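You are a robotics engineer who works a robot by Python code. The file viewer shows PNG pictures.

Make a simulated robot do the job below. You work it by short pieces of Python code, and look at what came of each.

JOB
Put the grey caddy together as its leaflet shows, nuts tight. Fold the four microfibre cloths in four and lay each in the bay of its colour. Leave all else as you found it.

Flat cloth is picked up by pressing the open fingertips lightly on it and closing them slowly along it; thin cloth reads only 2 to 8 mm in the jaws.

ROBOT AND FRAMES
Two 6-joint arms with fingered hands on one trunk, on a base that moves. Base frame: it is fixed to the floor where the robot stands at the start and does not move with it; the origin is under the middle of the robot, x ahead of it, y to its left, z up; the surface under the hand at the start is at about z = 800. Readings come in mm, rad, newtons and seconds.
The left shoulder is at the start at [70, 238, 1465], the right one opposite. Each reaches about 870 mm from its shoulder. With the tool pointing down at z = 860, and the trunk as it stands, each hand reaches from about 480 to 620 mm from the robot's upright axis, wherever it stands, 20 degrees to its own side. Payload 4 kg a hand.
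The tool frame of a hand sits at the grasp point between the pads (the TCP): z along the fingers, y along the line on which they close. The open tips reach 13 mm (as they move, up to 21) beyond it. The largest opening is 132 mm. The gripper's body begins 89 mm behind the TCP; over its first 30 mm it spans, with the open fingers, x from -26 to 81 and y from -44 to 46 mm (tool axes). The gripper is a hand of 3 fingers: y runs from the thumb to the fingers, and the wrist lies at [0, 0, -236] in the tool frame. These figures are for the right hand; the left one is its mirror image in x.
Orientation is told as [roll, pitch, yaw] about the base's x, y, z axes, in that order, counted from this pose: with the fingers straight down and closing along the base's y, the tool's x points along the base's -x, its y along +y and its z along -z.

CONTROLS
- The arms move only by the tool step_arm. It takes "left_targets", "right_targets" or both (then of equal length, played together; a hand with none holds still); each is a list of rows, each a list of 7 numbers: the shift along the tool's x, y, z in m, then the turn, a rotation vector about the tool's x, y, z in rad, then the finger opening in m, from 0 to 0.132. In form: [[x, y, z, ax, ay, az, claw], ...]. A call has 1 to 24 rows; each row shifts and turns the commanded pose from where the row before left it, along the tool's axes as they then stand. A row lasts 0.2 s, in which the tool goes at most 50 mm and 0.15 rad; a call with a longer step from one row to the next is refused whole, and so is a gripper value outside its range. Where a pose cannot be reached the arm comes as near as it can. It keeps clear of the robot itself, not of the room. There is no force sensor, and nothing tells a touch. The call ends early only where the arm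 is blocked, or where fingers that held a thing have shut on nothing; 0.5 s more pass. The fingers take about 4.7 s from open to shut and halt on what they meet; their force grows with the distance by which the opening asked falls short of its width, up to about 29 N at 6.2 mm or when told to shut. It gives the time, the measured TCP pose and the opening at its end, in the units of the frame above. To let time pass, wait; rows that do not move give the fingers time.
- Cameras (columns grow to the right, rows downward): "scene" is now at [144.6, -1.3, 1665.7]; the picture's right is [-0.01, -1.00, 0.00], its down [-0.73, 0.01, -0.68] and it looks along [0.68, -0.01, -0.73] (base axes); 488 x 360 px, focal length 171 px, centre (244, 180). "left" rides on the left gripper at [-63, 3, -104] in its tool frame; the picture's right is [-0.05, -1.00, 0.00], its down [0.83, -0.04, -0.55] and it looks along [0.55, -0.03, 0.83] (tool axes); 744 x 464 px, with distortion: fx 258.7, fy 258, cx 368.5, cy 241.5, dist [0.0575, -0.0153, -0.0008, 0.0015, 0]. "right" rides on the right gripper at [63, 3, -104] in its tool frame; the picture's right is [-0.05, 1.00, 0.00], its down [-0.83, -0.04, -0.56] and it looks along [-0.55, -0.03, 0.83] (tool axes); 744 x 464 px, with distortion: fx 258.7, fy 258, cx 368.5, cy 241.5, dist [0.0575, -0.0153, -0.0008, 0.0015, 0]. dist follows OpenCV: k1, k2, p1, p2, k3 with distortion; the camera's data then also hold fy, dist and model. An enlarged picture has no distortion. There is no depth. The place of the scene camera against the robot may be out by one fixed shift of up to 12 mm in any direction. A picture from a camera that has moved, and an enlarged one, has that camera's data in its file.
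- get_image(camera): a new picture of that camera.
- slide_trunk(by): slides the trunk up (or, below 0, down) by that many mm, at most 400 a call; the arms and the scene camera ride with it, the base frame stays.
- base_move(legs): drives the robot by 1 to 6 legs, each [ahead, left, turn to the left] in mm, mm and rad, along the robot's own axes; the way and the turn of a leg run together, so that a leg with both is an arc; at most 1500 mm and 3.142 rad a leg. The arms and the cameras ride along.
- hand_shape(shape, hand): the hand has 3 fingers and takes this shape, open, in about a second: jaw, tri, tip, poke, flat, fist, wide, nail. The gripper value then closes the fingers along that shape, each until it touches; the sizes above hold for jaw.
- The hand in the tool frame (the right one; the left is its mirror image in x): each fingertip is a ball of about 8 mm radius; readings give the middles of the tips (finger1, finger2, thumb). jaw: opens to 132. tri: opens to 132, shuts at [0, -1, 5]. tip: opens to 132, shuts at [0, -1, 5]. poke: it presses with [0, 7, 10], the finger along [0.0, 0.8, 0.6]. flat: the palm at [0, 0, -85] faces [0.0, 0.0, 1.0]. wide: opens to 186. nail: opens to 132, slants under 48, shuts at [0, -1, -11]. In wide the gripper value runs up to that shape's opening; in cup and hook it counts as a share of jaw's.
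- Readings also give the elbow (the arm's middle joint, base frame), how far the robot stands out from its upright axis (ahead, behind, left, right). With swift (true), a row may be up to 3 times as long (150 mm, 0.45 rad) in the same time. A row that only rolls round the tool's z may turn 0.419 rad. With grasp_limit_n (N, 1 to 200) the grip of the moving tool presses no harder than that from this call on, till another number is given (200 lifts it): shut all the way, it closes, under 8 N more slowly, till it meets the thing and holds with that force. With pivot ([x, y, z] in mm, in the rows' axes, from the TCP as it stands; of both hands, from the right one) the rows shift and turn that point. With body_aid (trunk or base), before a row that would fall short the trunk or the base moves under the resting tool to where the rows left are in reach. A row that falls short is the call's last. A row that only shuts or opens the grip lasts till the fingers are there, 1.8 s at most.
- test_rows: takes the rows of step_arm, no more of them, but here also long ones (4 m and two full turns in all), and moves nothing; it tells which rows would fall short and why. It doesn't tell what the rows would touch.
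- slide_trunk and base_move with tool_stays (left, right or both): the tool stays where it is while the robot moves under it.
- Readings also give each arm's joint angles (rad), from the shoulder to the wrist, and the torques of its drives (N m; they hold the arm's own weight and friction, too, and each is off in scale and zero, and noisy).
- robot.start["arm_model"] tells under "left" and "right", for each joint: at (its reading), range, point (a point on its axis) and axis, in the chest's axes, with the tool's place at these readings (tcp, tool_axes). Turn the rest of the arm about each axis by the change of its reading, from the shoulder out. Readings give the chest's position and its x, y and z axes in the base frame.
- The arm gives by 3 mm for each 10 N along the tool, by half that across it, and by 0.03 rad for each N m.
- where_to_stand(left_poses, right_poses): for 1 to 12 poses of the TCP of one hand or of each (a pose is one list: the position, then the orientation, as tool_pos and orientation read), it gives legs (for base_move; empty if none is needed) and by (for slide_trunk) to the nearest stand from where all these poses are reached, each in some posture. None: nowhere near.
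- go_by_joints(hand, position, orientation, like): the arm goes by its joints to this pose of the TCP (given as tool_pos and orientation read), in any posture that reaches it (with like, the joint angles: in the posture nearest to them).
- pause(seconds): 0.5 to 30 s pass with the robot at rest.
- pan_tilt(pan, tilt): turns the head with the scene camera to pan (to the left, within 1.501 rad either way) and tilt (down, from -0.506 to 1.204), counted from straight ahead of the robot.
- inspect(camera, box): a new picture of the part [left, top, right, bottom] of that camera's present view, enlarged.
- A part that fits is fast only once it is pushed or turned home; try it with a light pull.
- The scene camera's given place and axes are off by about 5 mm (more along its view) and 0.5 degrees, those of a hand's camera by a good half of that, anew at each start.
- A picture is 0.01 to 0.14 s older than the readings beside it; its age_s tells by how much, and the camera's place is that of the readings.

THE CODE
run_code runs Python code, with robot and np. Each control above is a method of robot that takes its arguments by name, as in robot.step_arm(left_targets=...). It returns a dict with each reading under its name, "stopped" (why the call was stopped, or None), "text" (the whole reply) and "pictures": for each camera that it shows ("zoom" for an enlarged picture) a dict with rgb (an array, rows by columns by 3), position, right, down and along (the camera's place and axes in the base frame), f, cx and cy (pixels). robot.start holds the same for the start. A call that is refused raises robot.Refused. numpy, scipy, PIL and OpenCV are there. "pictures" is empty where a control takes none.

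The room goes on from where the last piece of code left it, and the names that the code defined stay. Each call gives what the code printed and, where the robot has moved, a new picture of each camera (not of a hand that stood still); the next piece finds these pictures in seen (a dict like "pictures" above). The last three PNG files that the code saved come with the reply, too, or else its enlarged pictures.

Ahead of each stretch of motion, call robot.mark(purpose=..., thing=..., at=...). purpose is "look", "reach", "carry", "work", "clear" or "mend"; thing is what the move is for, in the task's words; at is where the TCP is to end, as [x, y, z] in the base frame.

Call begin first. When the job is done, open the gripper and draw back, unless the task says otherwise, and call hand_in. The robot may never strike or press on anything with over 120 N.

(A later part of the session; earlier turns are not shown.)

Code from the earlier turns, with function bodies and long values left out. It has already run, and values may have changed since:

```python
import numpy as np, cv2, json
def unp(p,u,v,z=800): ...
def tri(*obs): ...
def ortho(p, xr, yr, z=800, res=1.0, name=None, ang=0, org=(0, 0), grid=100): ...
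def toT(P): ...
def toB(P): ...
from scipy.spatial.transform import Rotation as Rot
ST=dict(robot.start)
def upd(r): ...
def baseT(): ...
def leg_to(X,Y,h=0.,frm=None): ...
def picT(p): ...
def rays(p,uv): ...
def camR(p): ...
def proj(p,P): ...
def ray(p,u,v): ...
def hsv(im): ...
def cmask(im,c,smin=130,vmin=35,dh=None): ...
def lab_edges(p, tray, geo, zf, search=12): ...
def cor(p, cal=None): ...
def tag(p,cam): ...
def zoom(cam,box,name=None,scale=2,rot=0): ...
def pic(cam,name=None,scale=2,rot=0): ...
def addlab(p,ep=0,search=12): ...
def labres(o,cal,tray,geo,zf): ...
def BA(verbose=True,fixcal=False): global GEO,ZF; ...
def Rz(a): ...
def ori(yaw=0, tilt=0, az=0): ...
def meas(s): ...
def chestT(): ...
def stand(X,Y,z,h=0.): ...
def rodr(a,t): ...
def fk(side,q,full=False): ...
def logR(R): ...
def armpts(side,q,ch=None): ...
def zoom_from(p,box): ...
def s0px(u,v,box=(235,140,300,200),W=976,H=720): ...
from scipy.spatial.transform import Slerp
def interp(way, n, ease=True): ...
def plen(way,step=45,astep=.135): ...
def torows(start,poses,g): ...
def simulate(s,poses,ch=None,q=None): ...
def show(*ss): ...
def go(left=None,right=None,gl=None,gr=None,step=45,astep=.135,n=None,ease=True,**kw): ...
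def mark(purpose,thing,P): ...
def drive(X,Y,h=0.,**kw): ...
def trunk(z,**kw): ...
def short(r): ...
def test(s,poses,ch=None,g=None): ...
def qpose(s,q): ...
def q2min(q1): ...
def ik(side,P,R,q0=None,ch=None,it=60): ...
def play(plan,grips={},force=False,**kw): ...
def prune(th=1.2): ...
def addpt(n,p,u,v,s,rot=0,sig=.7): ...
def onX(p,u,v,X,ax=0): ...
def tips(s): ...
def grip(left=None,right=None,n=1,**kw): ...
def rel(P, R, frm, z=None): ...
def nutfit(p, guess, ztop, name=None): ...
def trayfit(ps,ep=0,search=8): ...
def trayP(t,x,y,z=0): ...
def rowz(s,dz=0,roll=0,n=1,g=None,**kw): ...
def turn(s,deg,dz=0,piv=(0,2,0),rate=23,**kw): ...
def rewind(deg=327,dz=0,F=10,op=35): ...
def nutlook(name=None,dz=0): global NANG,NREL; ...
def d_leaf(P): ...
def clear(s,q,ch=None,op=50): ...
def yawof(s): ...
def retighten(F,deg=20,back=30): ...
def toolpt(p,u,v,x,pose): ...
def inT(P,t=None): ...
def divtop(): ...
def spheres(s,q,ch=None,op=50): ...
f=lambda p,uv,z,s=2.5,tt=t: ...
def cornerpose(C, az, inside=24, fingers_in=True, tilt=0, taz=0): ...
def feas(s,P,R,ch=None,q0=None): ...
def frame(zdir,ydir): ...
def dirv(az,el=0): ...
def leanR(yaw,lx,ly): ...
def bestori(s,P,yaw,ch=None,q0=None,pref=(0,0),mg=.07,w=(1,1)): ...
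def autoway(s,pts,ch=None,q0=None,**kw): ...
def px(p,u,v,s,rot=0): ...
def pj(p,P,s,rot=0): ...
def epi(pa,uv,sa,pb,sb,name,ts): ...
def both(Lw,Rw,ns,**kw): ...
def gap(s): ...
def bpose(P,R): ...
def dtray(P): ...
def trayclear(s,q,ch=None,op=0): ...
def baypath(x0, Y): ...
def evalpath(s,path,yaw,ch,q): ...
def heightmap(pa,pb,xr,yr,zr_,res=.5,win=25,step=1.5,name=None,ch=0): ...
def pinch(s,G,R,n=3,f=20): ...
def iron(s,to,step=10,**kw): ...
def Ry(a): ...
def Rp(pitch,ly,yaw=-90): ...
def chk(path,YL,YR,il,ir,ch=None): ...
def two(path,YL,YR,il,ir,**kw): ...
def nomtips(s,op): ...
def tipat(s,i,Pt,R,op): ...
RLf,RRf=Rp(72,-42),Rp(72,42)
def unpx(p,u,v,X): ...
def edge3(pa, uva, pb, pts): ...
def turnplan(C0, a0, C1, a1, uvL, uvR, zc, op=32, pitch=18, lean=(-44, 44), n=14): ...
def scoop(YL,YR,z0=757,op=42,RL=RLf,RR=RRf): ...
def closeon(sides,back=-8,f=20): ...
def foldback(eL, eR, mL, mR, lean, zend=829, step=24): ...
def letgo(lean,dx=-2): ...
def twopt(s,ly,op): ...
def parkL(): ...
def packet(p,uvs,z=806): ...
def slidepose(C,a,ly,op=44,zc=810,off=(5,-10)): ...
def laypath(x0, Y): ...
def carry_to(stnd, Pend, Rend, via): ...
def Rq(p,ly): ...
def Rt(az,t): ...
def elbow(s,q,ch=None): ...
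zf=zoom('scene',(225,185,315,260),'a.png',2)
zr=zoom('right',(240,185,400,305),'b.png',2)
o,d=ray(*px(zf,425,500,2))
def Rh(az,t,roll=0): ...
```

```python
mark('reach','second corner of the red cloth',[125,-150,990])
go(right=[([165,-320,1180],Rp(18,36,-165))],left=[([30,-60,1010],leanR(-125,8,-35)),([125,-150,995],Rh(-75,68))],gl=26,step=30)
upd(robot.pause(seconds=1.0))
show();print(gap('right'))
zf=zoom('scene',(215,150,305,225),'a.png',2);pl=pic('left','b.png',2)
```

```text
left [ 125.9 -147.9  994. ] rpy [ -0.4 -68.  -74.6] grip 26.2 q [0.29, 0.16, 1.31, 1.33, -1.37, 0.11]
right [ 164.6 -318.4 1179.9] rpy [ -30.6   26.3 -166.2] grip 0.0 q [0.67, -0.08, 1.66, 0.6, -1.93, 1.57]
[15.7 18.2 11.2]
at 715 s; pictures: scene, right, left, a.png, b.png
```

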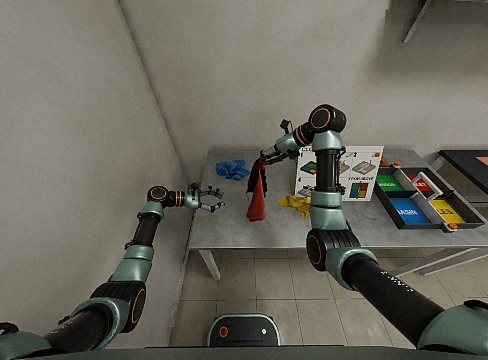

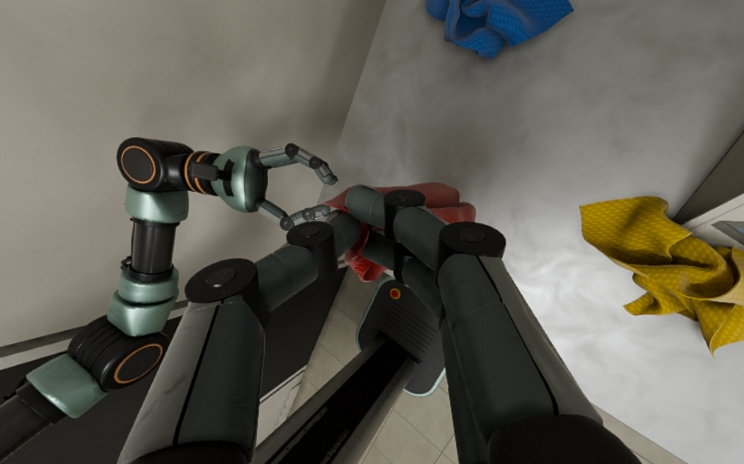

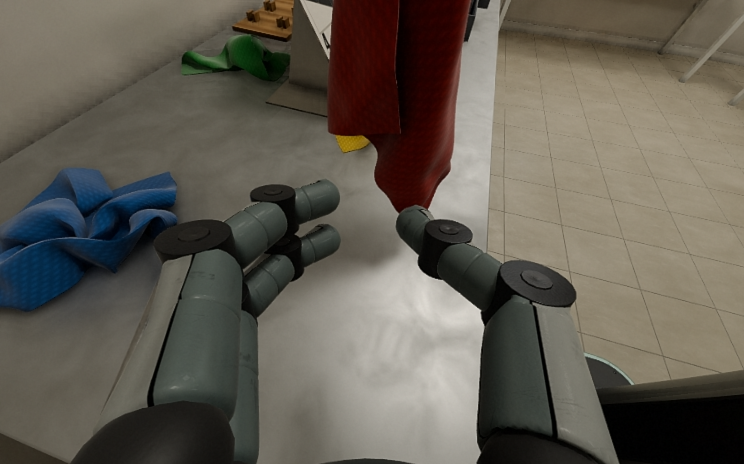

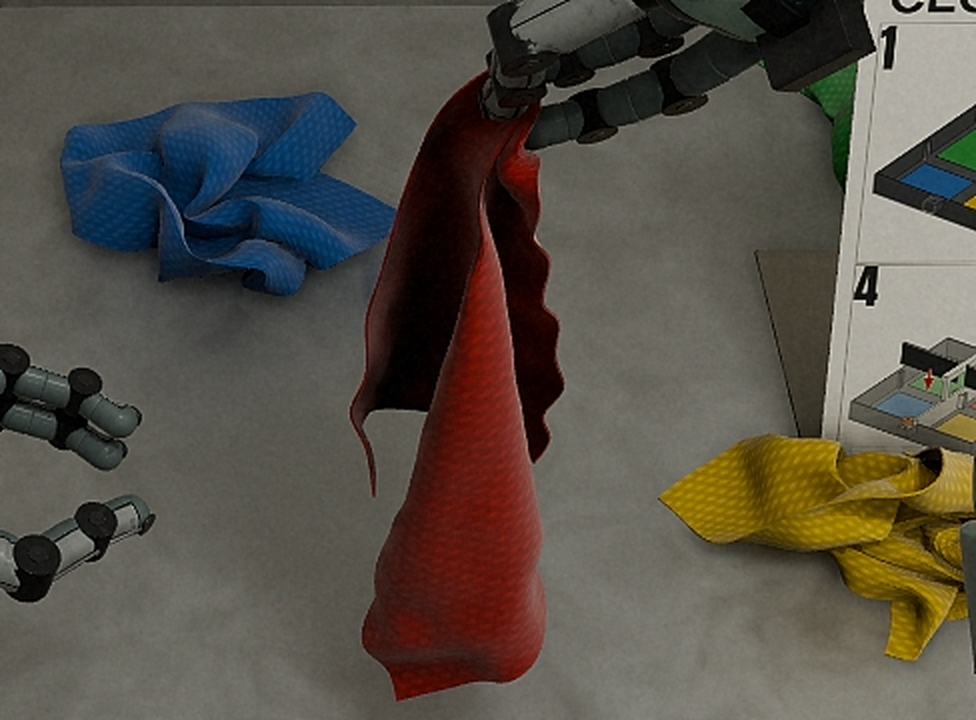

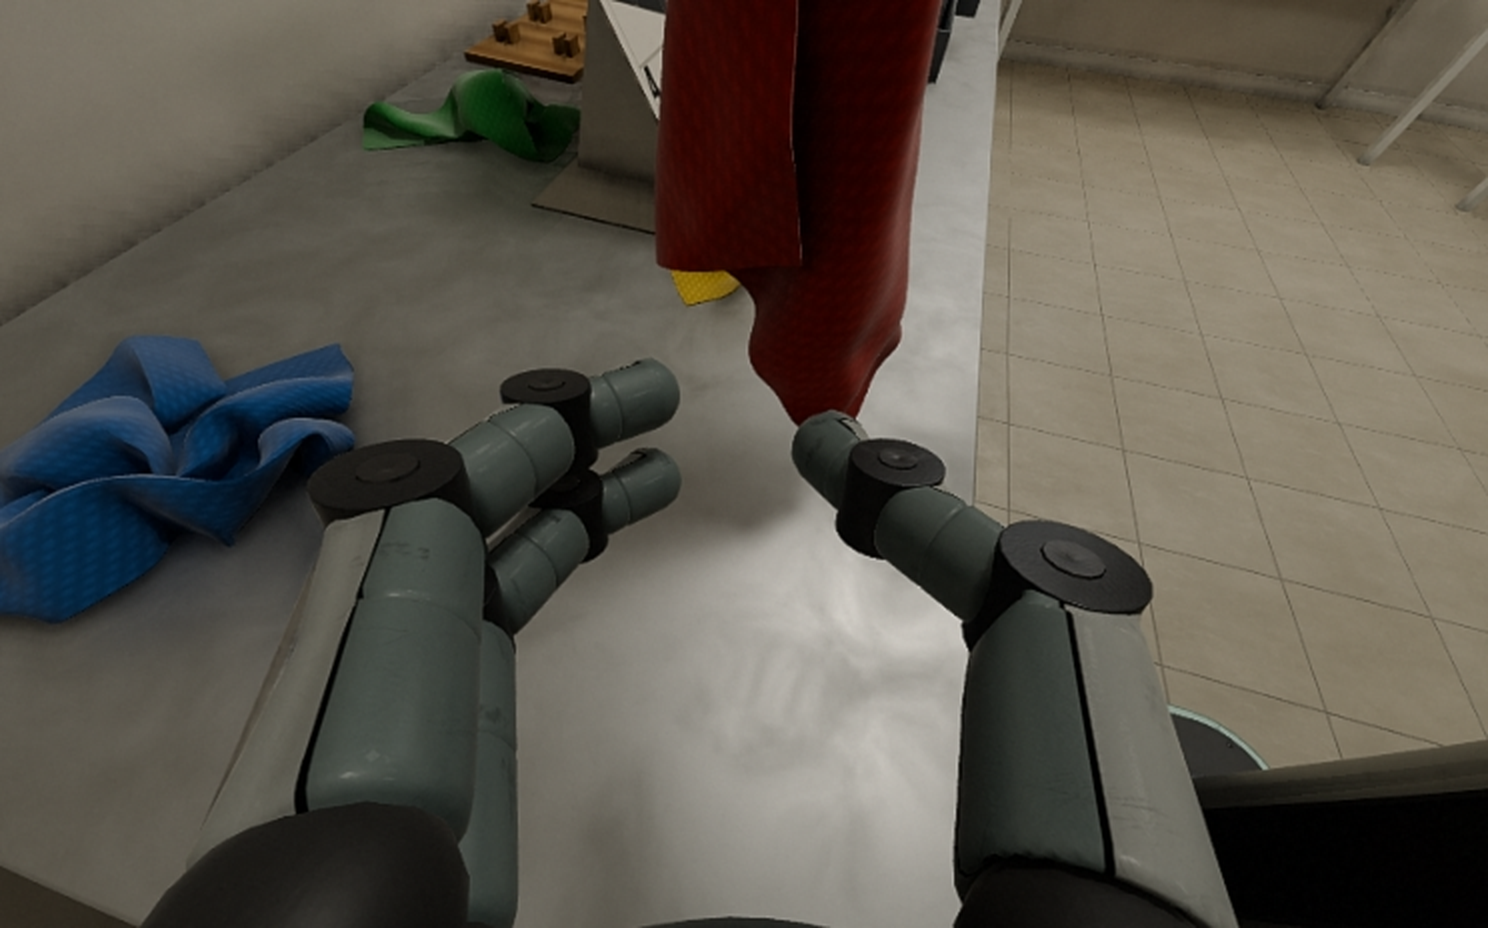

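```python
C,e=tri(px(zf,374,497,2),px(pl,802,264,2));print(C,e,np.linalg.norm(C-meas('right')[0]))
print('far fold',edge3(pl,(658,264),zf,[(366,420),(375,409),(400,409),(428,411)]))
print('mid',edge3(pl,(720,269),zf,[(374,497),(368,450),(364,420),(375,409),(400,409)]))
print('edge up',edge3(pl,(794,160),zf,[(374,497),(362,445),(350,412),(366,370),(368,320),(385,260)]),edge3(pl,(798,60),zf,[(374,497),(362,445),(350,412),(366,370),(368,320),(385,260)]))
print('bottom',tri(px(zf,398,700,2),px(pl,830,440,2)))
for az in (-75,-65,-55):
  for t in (60,70,80):
    print(az,t,round(feas('left',C+[12,-3,14],Rh(az,t),None,ST['left_joint angles'])[0],2),end=' | ')
```

```text
[ 131.5 -264.4  966.8] [0.9, 0.9] 222.28155297019214
far fold (array([ 203.8, -288.8,  935.8]), np.float64(0.4))
mid (array([ 164.7, -261.6,  959.5]), np.float64(0.3))
edge up (array([ 139.6, -255.6, 1007.1]), np.float64(0.2)) (array([ 142.5, -256.8, 1031.4]), np.float64(0.3))
bottom (array([  96.1, -279.8,  847.7]), [4.6, 4.6])
-75 60 0.04 | -75 70 0.08 | -75 80 0.12 | -65 60 -0.03 | -65 70 0.02 | -65 80 0.06 | -55 60 -0.45 | -55 70 -0.13 | -55 80 -0.0 |
at 715 s; pictures: none, as the robot has not moved
```

```python
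R=Rh(-70,76);op=50
w=[(tipat('left',2,p,R,op),R) for p in[(100,-232,988),(116,-276,982),(143,-277,982)]]
print([round(feas('left',P,R,None,ST['left_joint angles'])[0],2) for P,_ in w])
mark('reach','second corner of the red cloth',w[-1][0])
go(left=w,gl=op,step=22)
print(tips('left'))
zf=zoom('scene',(215,160,305,235),'a.png',2);pl=pic('left','b.png',2)
```

```text
[0.17, 0.09, 0.12]
[[ 207.5 -259.   992.9]
 [ 205.3 -253.2  970.1]
 [ 143.1 -277.5  981.8]]
at 718 s; pictures: scene, left, a.png, b.png
```

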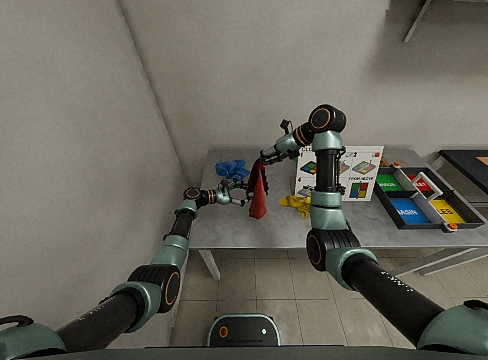

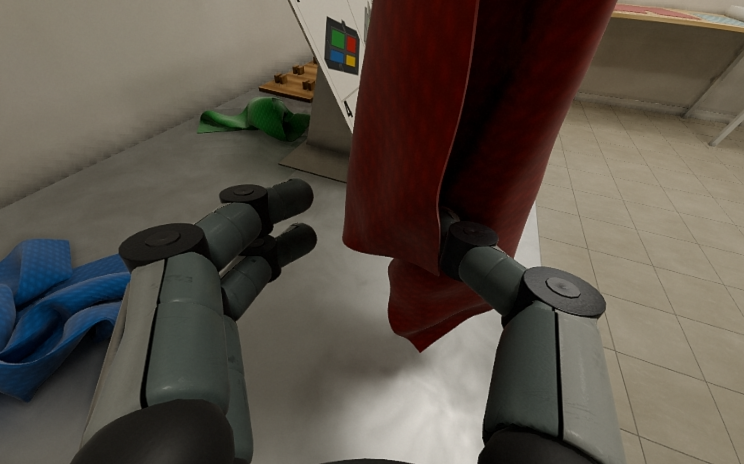

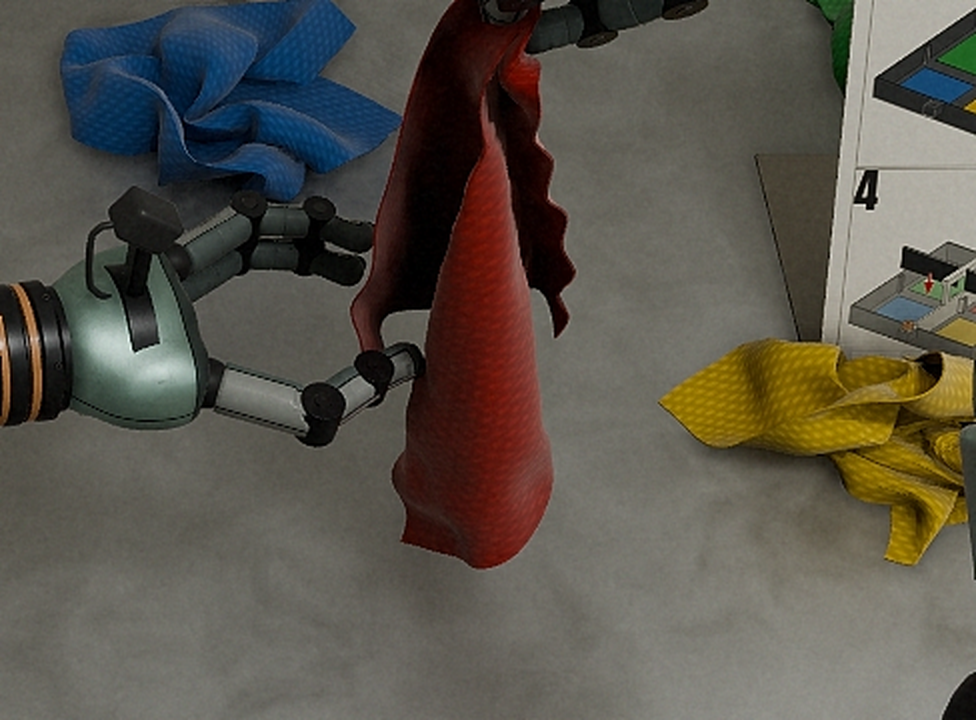

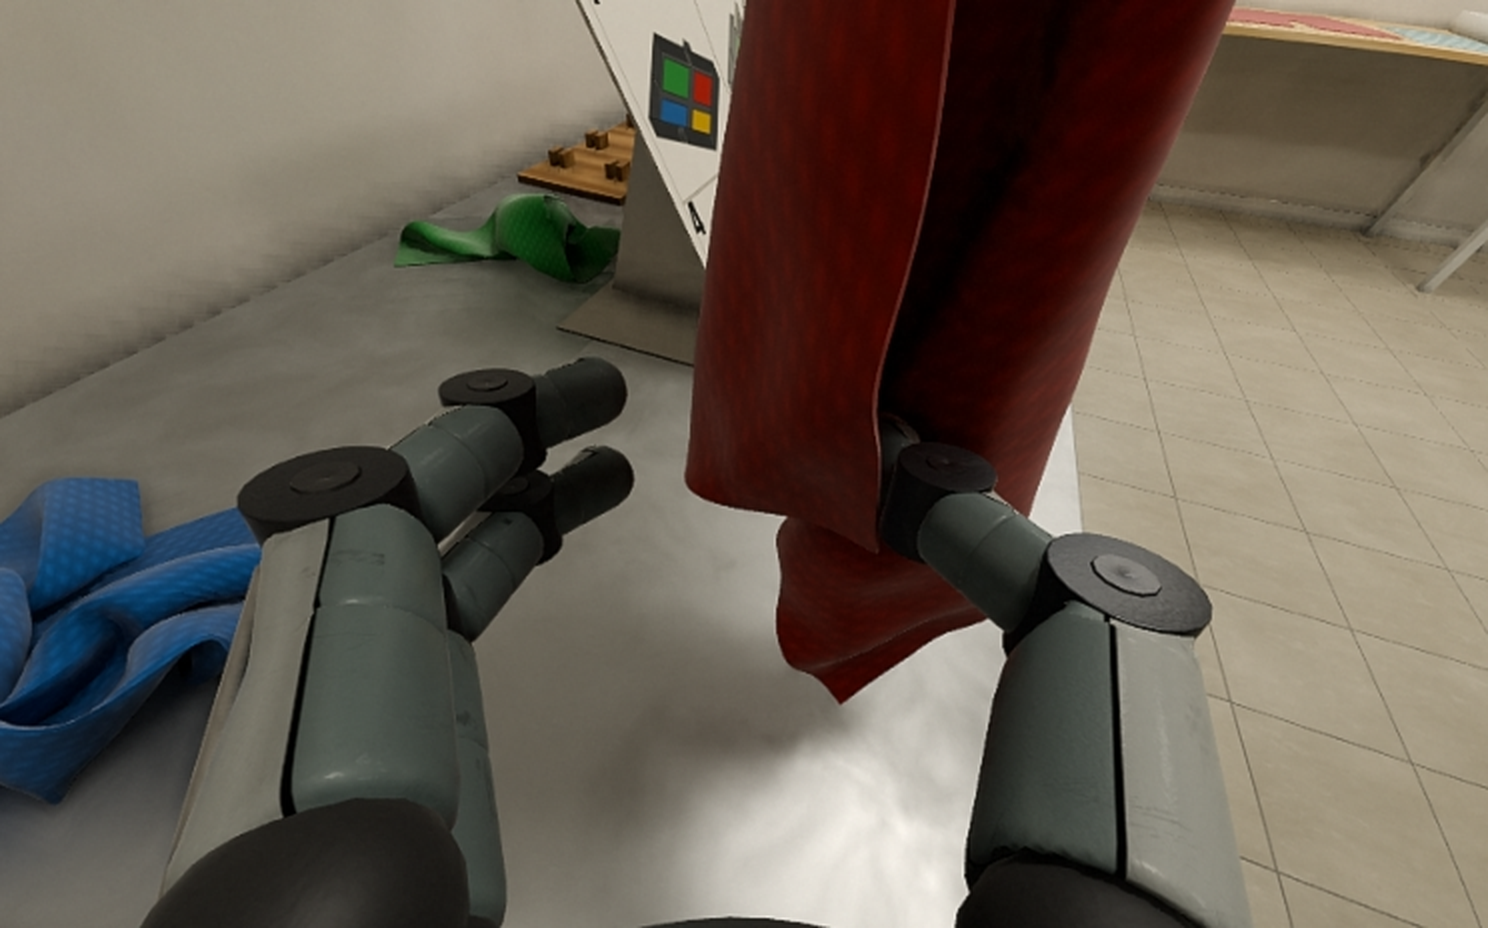

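```python
P0,R0=meas('left')
go(left=[(P0-R0[:,1]*13+[0,0,2],R0)],n=9,gl=np.linspace(45,10,9),ease=False)
grip(left=0,grasp_limit_n=20);print(gap('left'))
zf=zoom('scene',(215,160,305,235),'a.png',2);pl=pic('left','b.png',2)
```

```text
[17.  16.4 11. ]
at 723 s; pictures: scene, left, a.png, b.png
```

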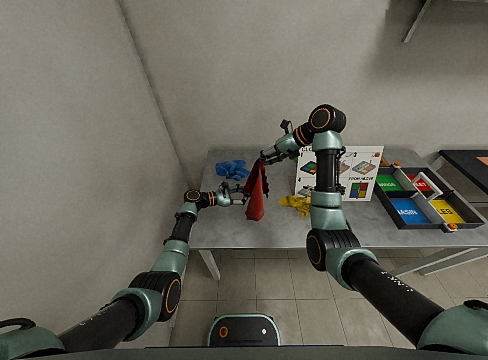

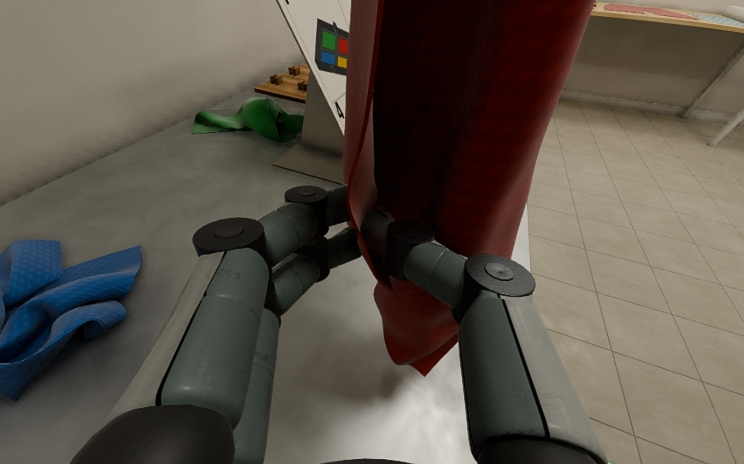

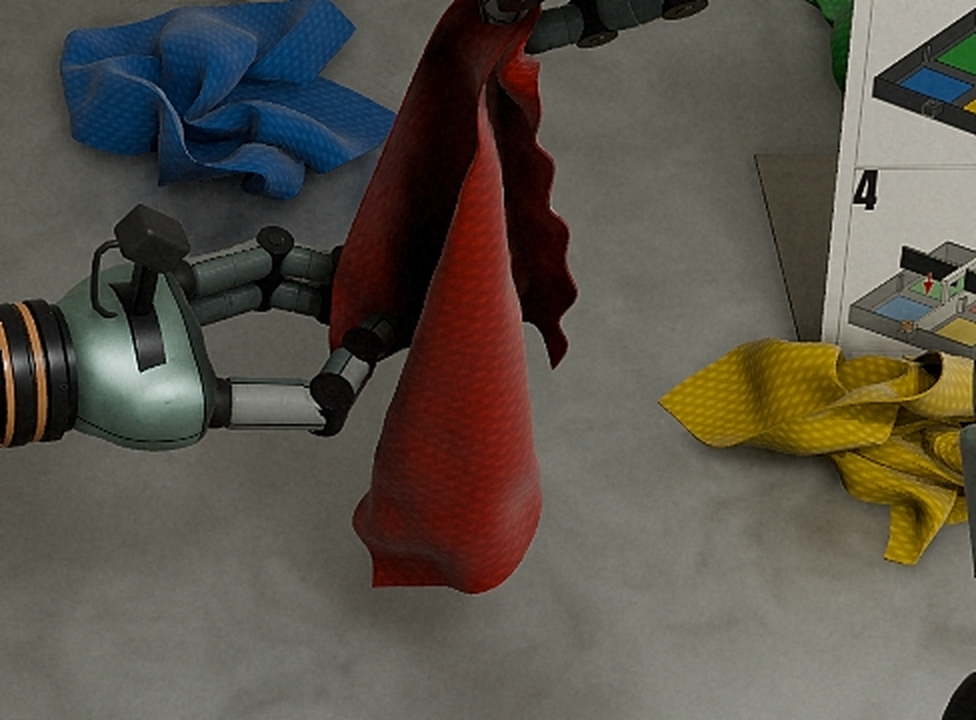

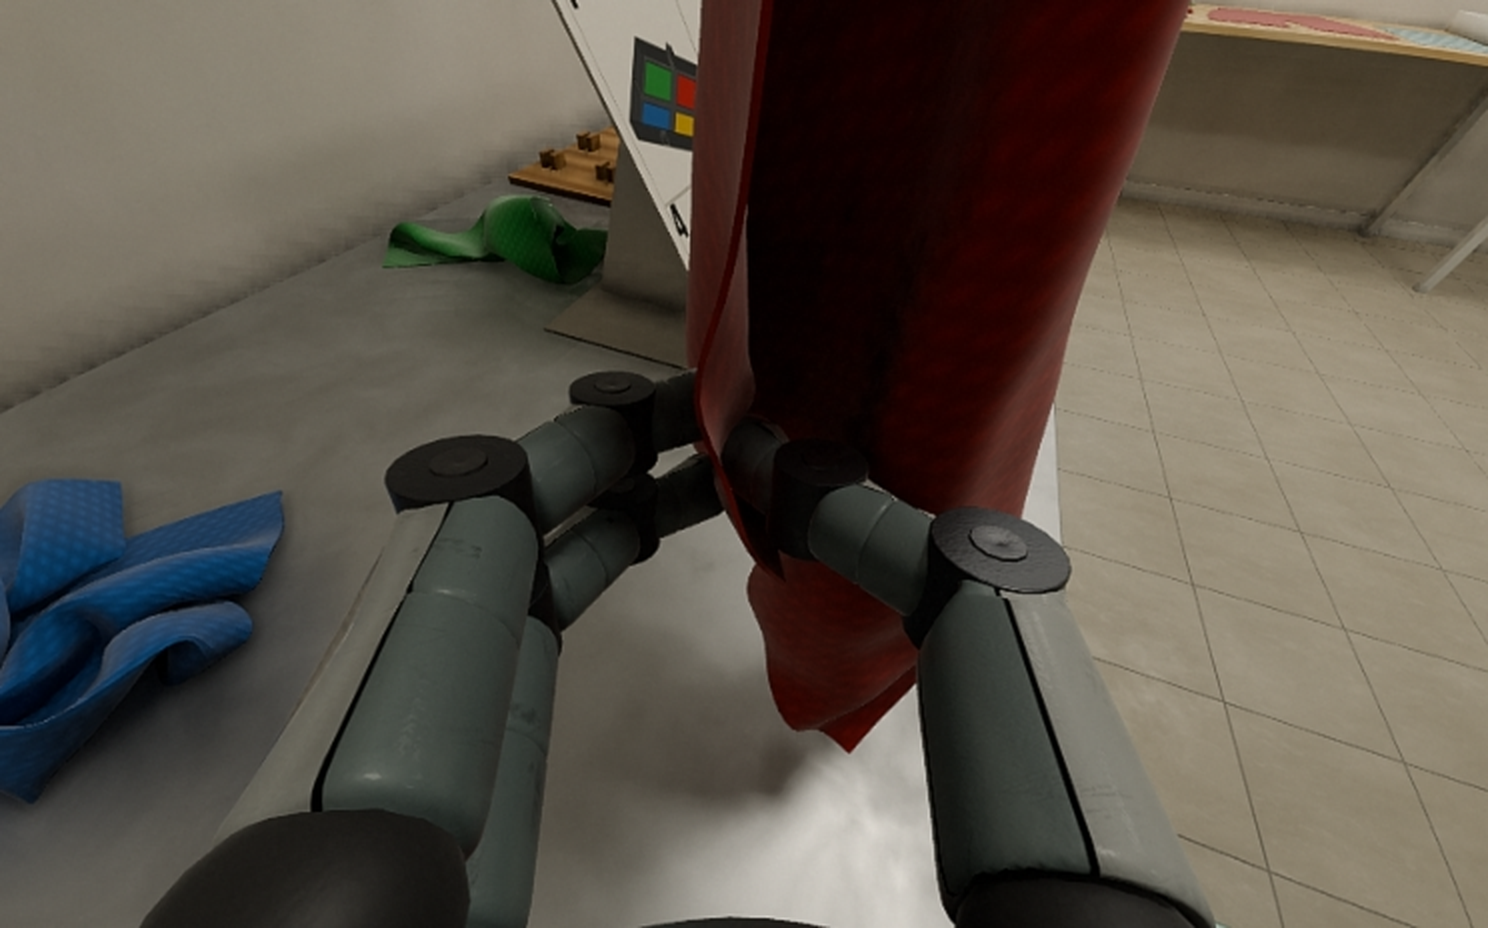

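```python
YL,YR=-140,-342
PL,RL=meas('left');PR,RR=meas('right')
Lw=[([130,-185,1020],Rp(12,-58)),([40,YL,1085],Rp(18,-42))]
Rw=[([135,-345,1130],Rp(18,38,-130)),([40,YR,1085],Rp(18,42))]
pl_=both(Lw,Rw,[7,7])
print([round(np.linalg.norm(a[0]-b[0])) for a,b in zip(pl_['left'],pl_['right'])])
mark('work','spread the red cloth',[40,YR,1085])
play(pl_)
print(gap('left'),gap('right'))
zf=zoom('scene',(190,160,300,250),'a.png',2)
```

```text
[195, 190, 186, 185, 186, 189, 194, 191, 189, 189, 190, 193, 197, 202]
[16.  15.2  9.4] [15.7 18.2 11.2]
at 726 s; pictures: scene, right, left, a.png
```

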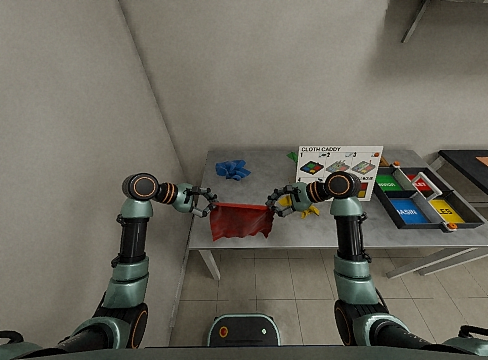

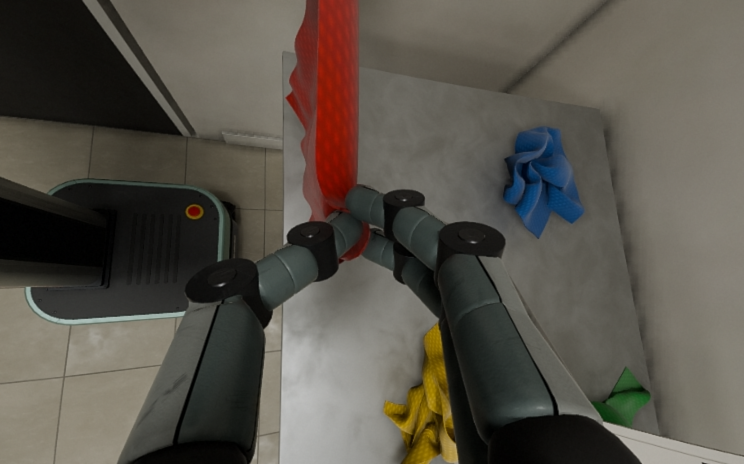

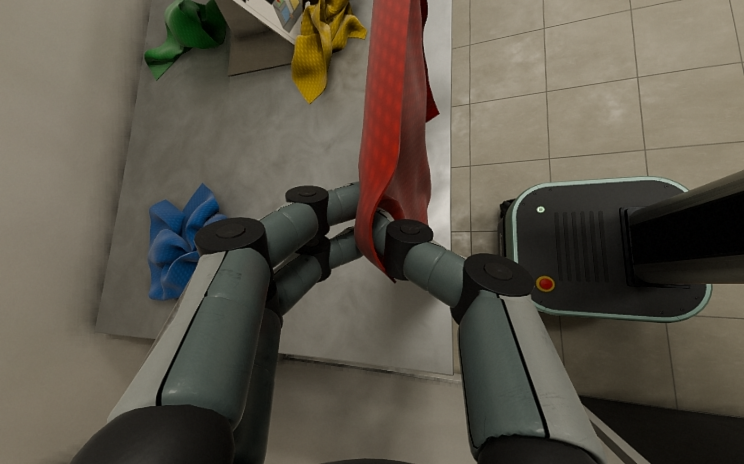

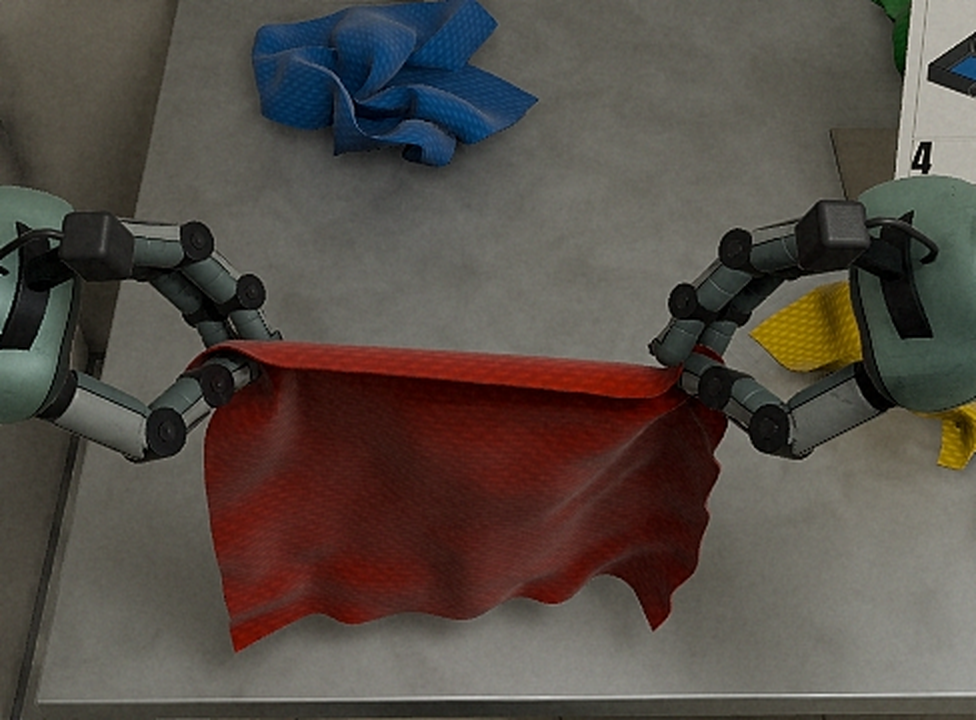

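```python
path=[(-40,1075,15),(-55,1020,15),(-5,975,18),(80,905,30),(185,838,48)]
chk(path,YL,YR,-42,42)
mark('work','lay the red cloth flat',[185,YR,838])
two(path,YL,YR,-42,42,step=28)
print(gap('left'),gap('right'))
zf=zoom('scene',(195,190,295,265),'a.png',2);pl=pic('left');pr=pic('right')
```

```text
left [0.24, 0.31, 0.27, 0.23, 0.23]
right [0.22, 0.28, 0.25, 0.22, 0.22]
[16.  15.2  9.2] [15.7 18.2 11.2]
at 730 s; pictures: scene, right, left, a.png
```

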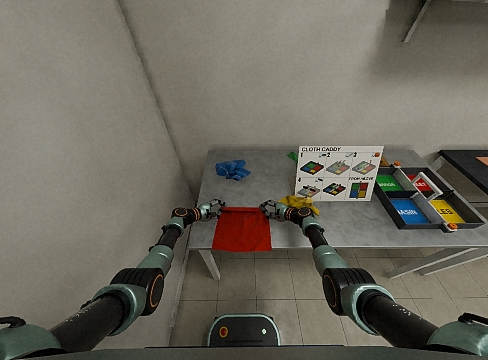

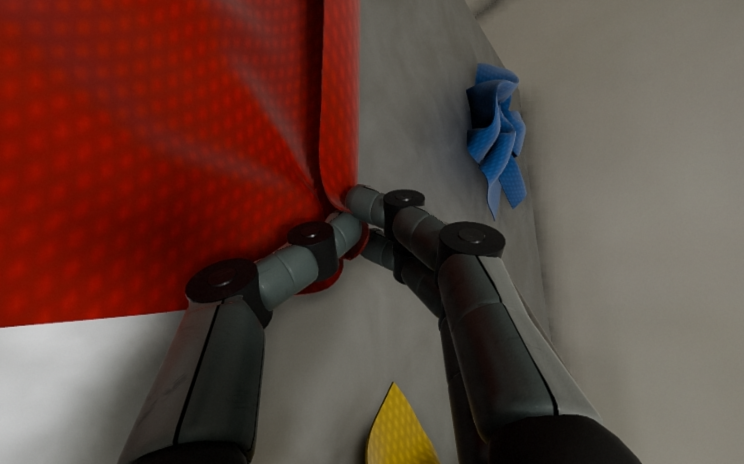

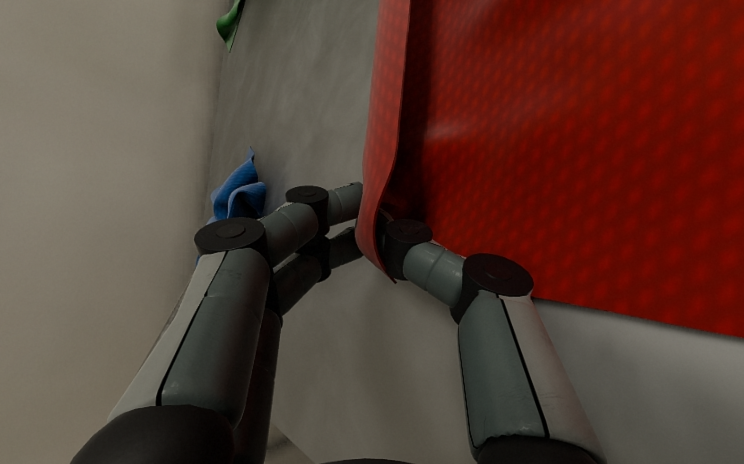

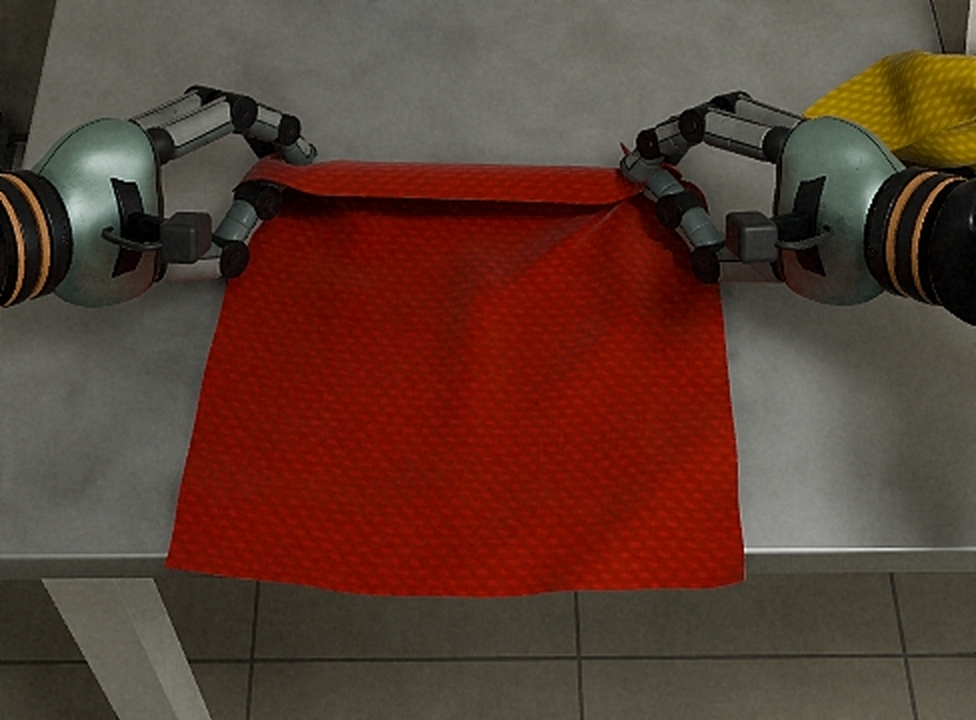

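```python
for uv in [(167,568),(260,574),(350,593),(470,597),(600,590),(745,580),(170,553),(744,547),(228,285),(718,290)]:
    print(uv,unp(*px(zf,*uv,2),801))
z1=zoom('scene',(205,235,245,265),'a.png',2);z2=zoom('scene',(245,235,285,265),'b.png',2)
show()
```

```text
(167, 568) [-12.4 -98.8 801. ]
(260, 574) [ -15.5 -142.8  801. ]
(350, 593) [ -24.5 -185.5  801. ]
(470, 597) [ -26.8 -241.4  801. ]
(600, 590) [ -24.1 -302.1  801. ]
(745, 580) [ -20.  -370.4  801. ]
(170, 553) [ -5.4 -99.4 801. ]
(744, 547) [  -4.7 -371.7  801. ]
(228, 285) [ 135.3 -113.8  801. ]
(718, 290) [ 130.4 -373.5  801. ]
left [ 186.8 -141.1  838. ] rpy [  56.1  -26.9 -124. ] grip 2.9 q [0.38, 0.04, 0.76, 1.29, -0.82, -1.14]
right [ 185.  -344.   836.8] rpy [ 55.8  26.8 -56.7] grip 0.0 q [0.37, 0.04, 0.78, 1.27, -0.81, -1.12]
at 730 s; pictures: a.png, b.png
```

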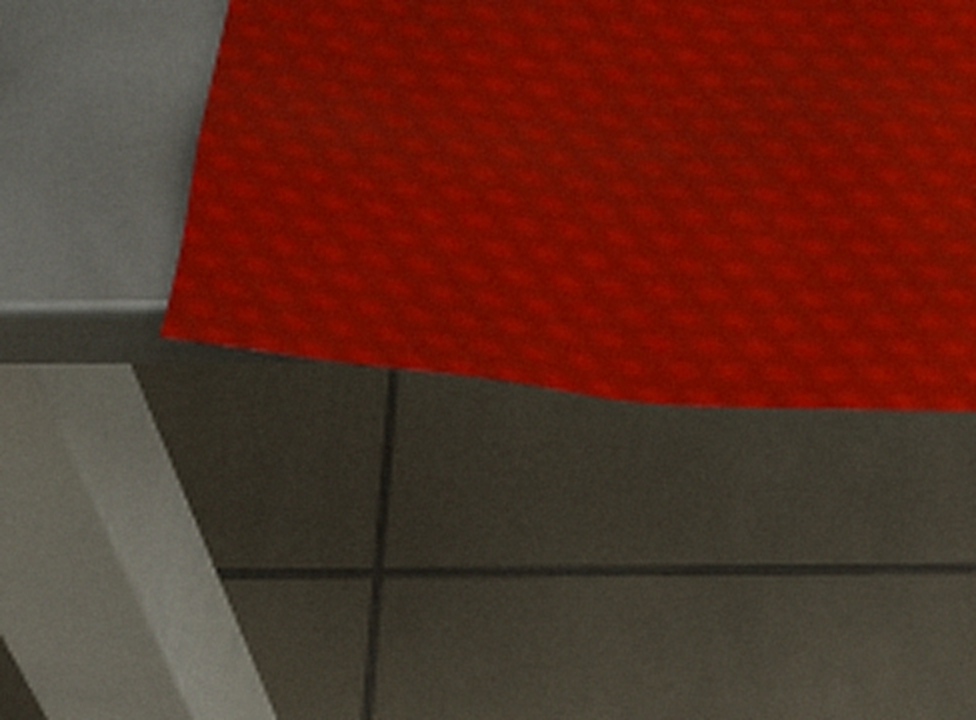

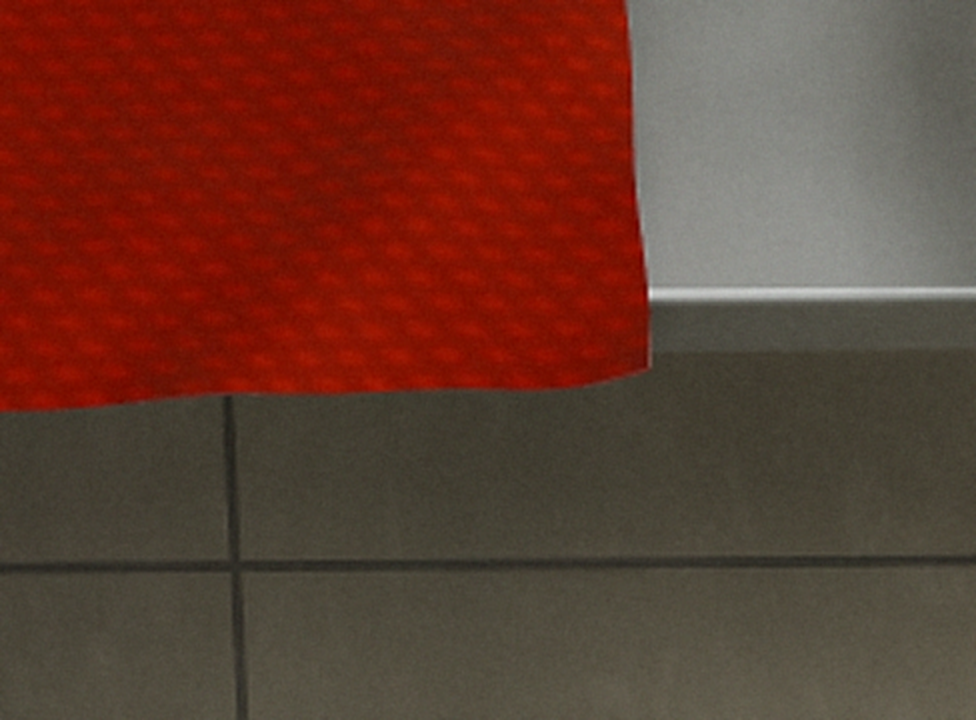

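```python
go(left=[([183,YL+2,829],Rp(52,-42)),([166,YL+2,828],Rp(52,-42))],right=[([183,YR,829],Rp(52,42)),([171,YR,828],Rp(52,42))],n=4)
zf=zoom('scene',(195,190,295,265),'a.png',2)
```

```text
at 731 s; pictures: scene, right, left, a.png
```

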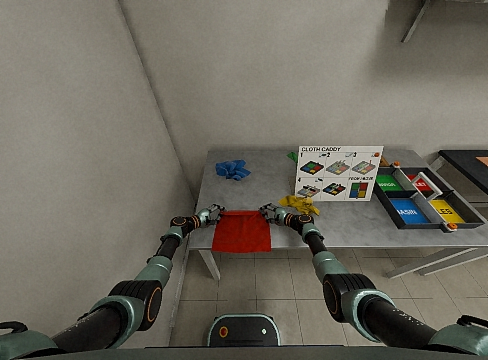

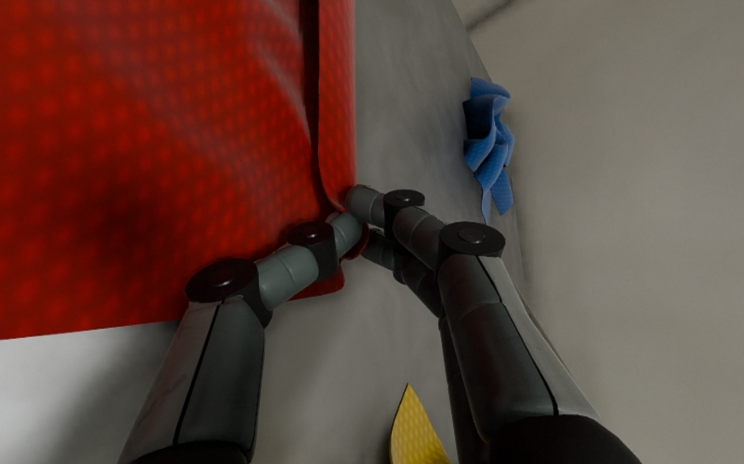

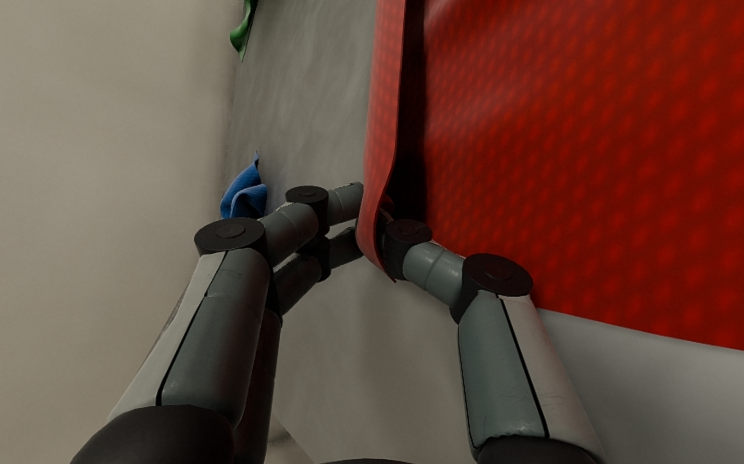

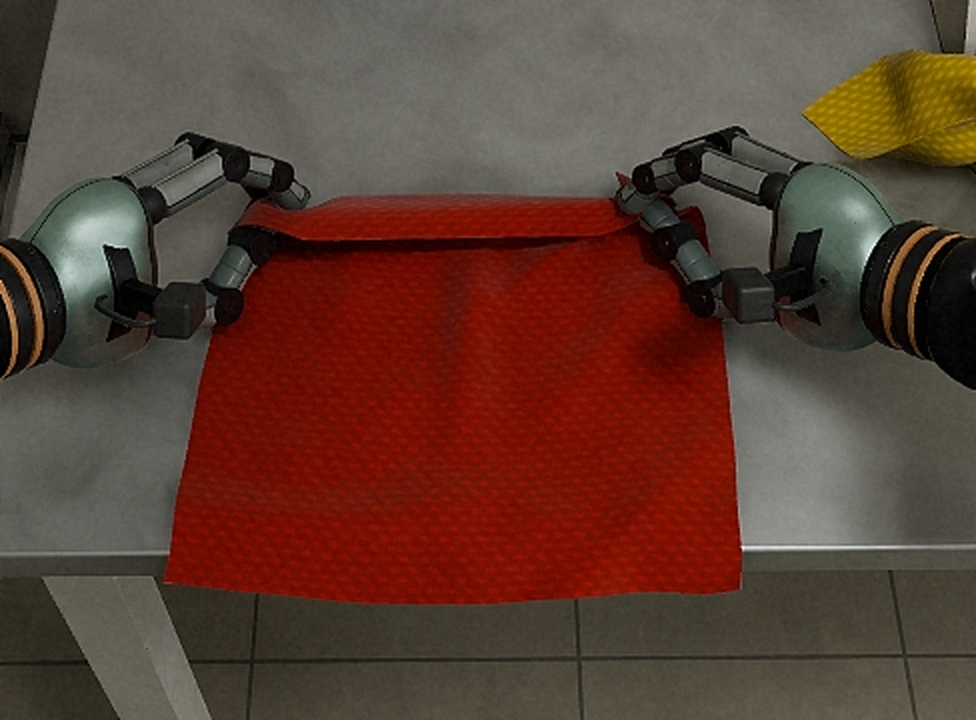

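```python
mark('clear','red cloth',[150,YR-32,870])
letgo(42)
RLs,RRs=Rp(22,-36),Rp(22,36)
go(left=[(tipat('left',2,(40,-113,835),RLs,32),RLs)],right=[(tipat('right',2,(40,-358,835),RRs,32),RRs)],gl=32,gr=32,step=35)
zf=zoom('scene',(195,190,295,265),'a.png',2);pl=pic('left');pr=pic('right')
```

```text
at 735 s; pictures: scene, right, left, a.png
```

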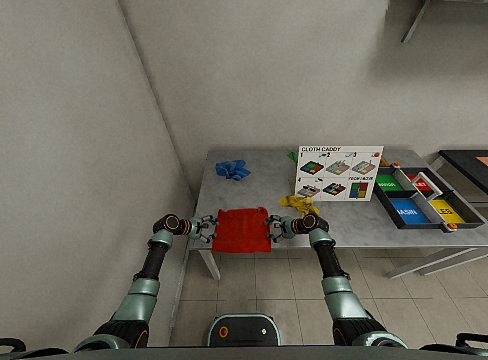

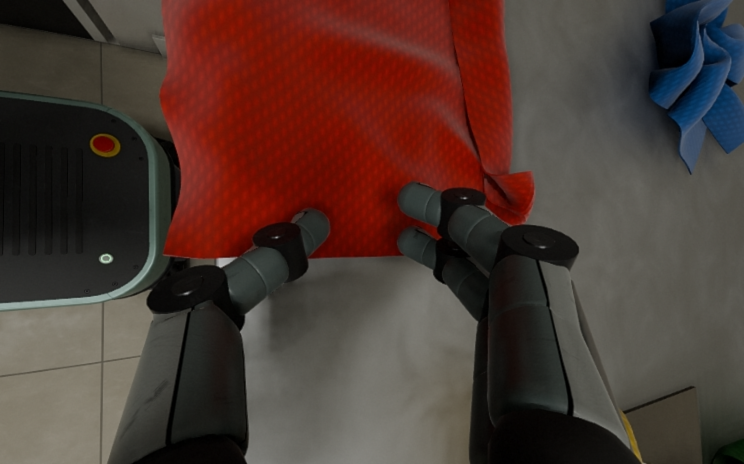

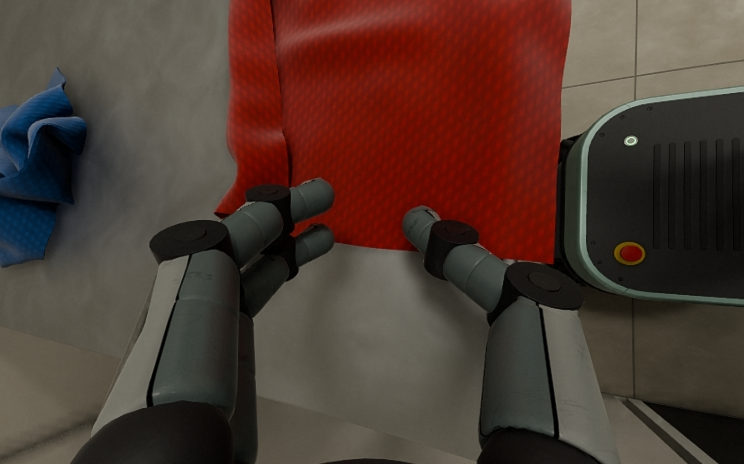

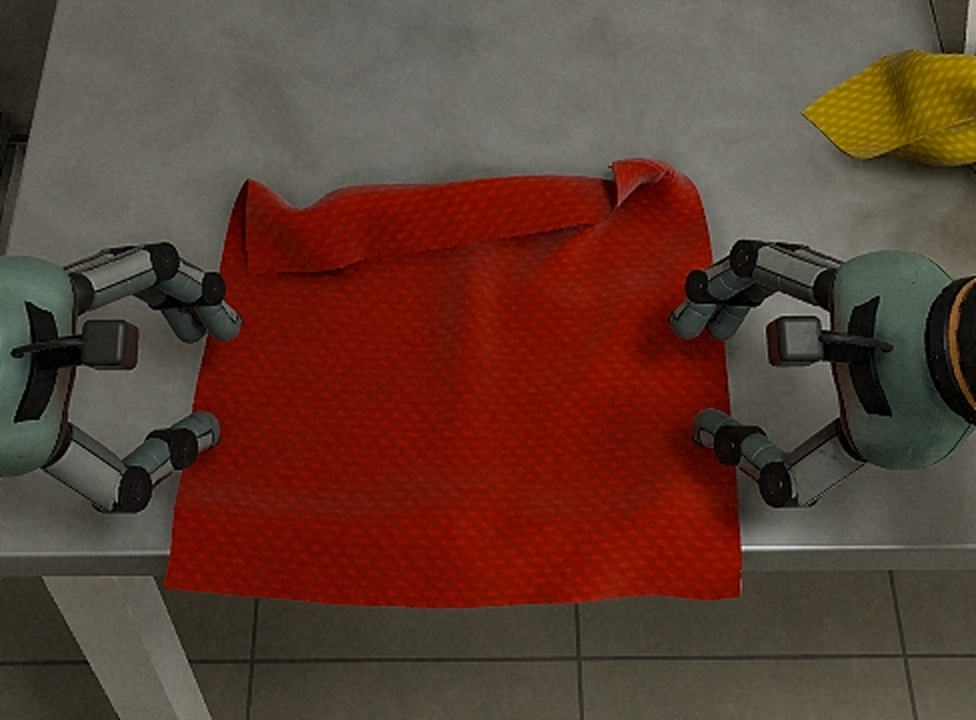

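```python
print('L',tri(px(zf,164,587,2),px(pl,554,263,1)))
print('R',tri(px(zf,741,597,2),px(pr,163,255,1)))
print(unp(*px(pr,217,262,1),800.5),unp(*px(pr,215,400,1),800.5))
```

```text
L (array([-21. , -97.4, 798.2]), [0.3, 0.3])
R (array([ -28.4, -367.6,  800.5]), [0.1, 0.1])
[  -5.5 -372.3  800.5] [  -6.6 -442.5  800.5]
at 735 s; pictures: none, as the robot has not moved
```

```python
def thumbs(pL,pR,RL=Rp(22,-36),RR=Rp(22,36),op=32,**kw):
    return go(left=[(tipat('left',2,p,RL,op),RL) for p in pL],right=[(tipat('right',2,p,RR,op),RR) for p in pR],gl=op,gr=op,**kw)
mark('work','red cloth to the table edge',[50,-358,820])
thumbs([(40,-118,808.5)],[(40,-354,808.5)],n=3)
thumbs([(25,-118,808.5)],[(32,-354,808.5)],n=3)
def pregrasp(YL,YR,RL=RLf,RR=RRf):
    a={}
    for s,Y,R,sg in(('left',YL,RL,1),('right',YR,RR,-1)):
        if Y is None: continue
        P,R0=meas(s);a[s]=[(P+[-4,sg*4,24],R0),([-30,Y+sg*36,845],Slerp([0,1],Rot.from_matrix([R0,R]))(.55).as_matrix()),([-66,Y+sg*32,800],R)]
    go(**a,**{('gl' if s=='left' else 'gr'):42 for s in a},step=35)
mark('reach','near corners of the red cloth',[-66,-400,800])
pregrasp(-97,-368)
zf=zoom('scene',(195,190,295,265),'a.png',2);pl=pic('left');pr=pic('right')
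```

```text
at 739 s; pictures: scene, right, left, a.png
```

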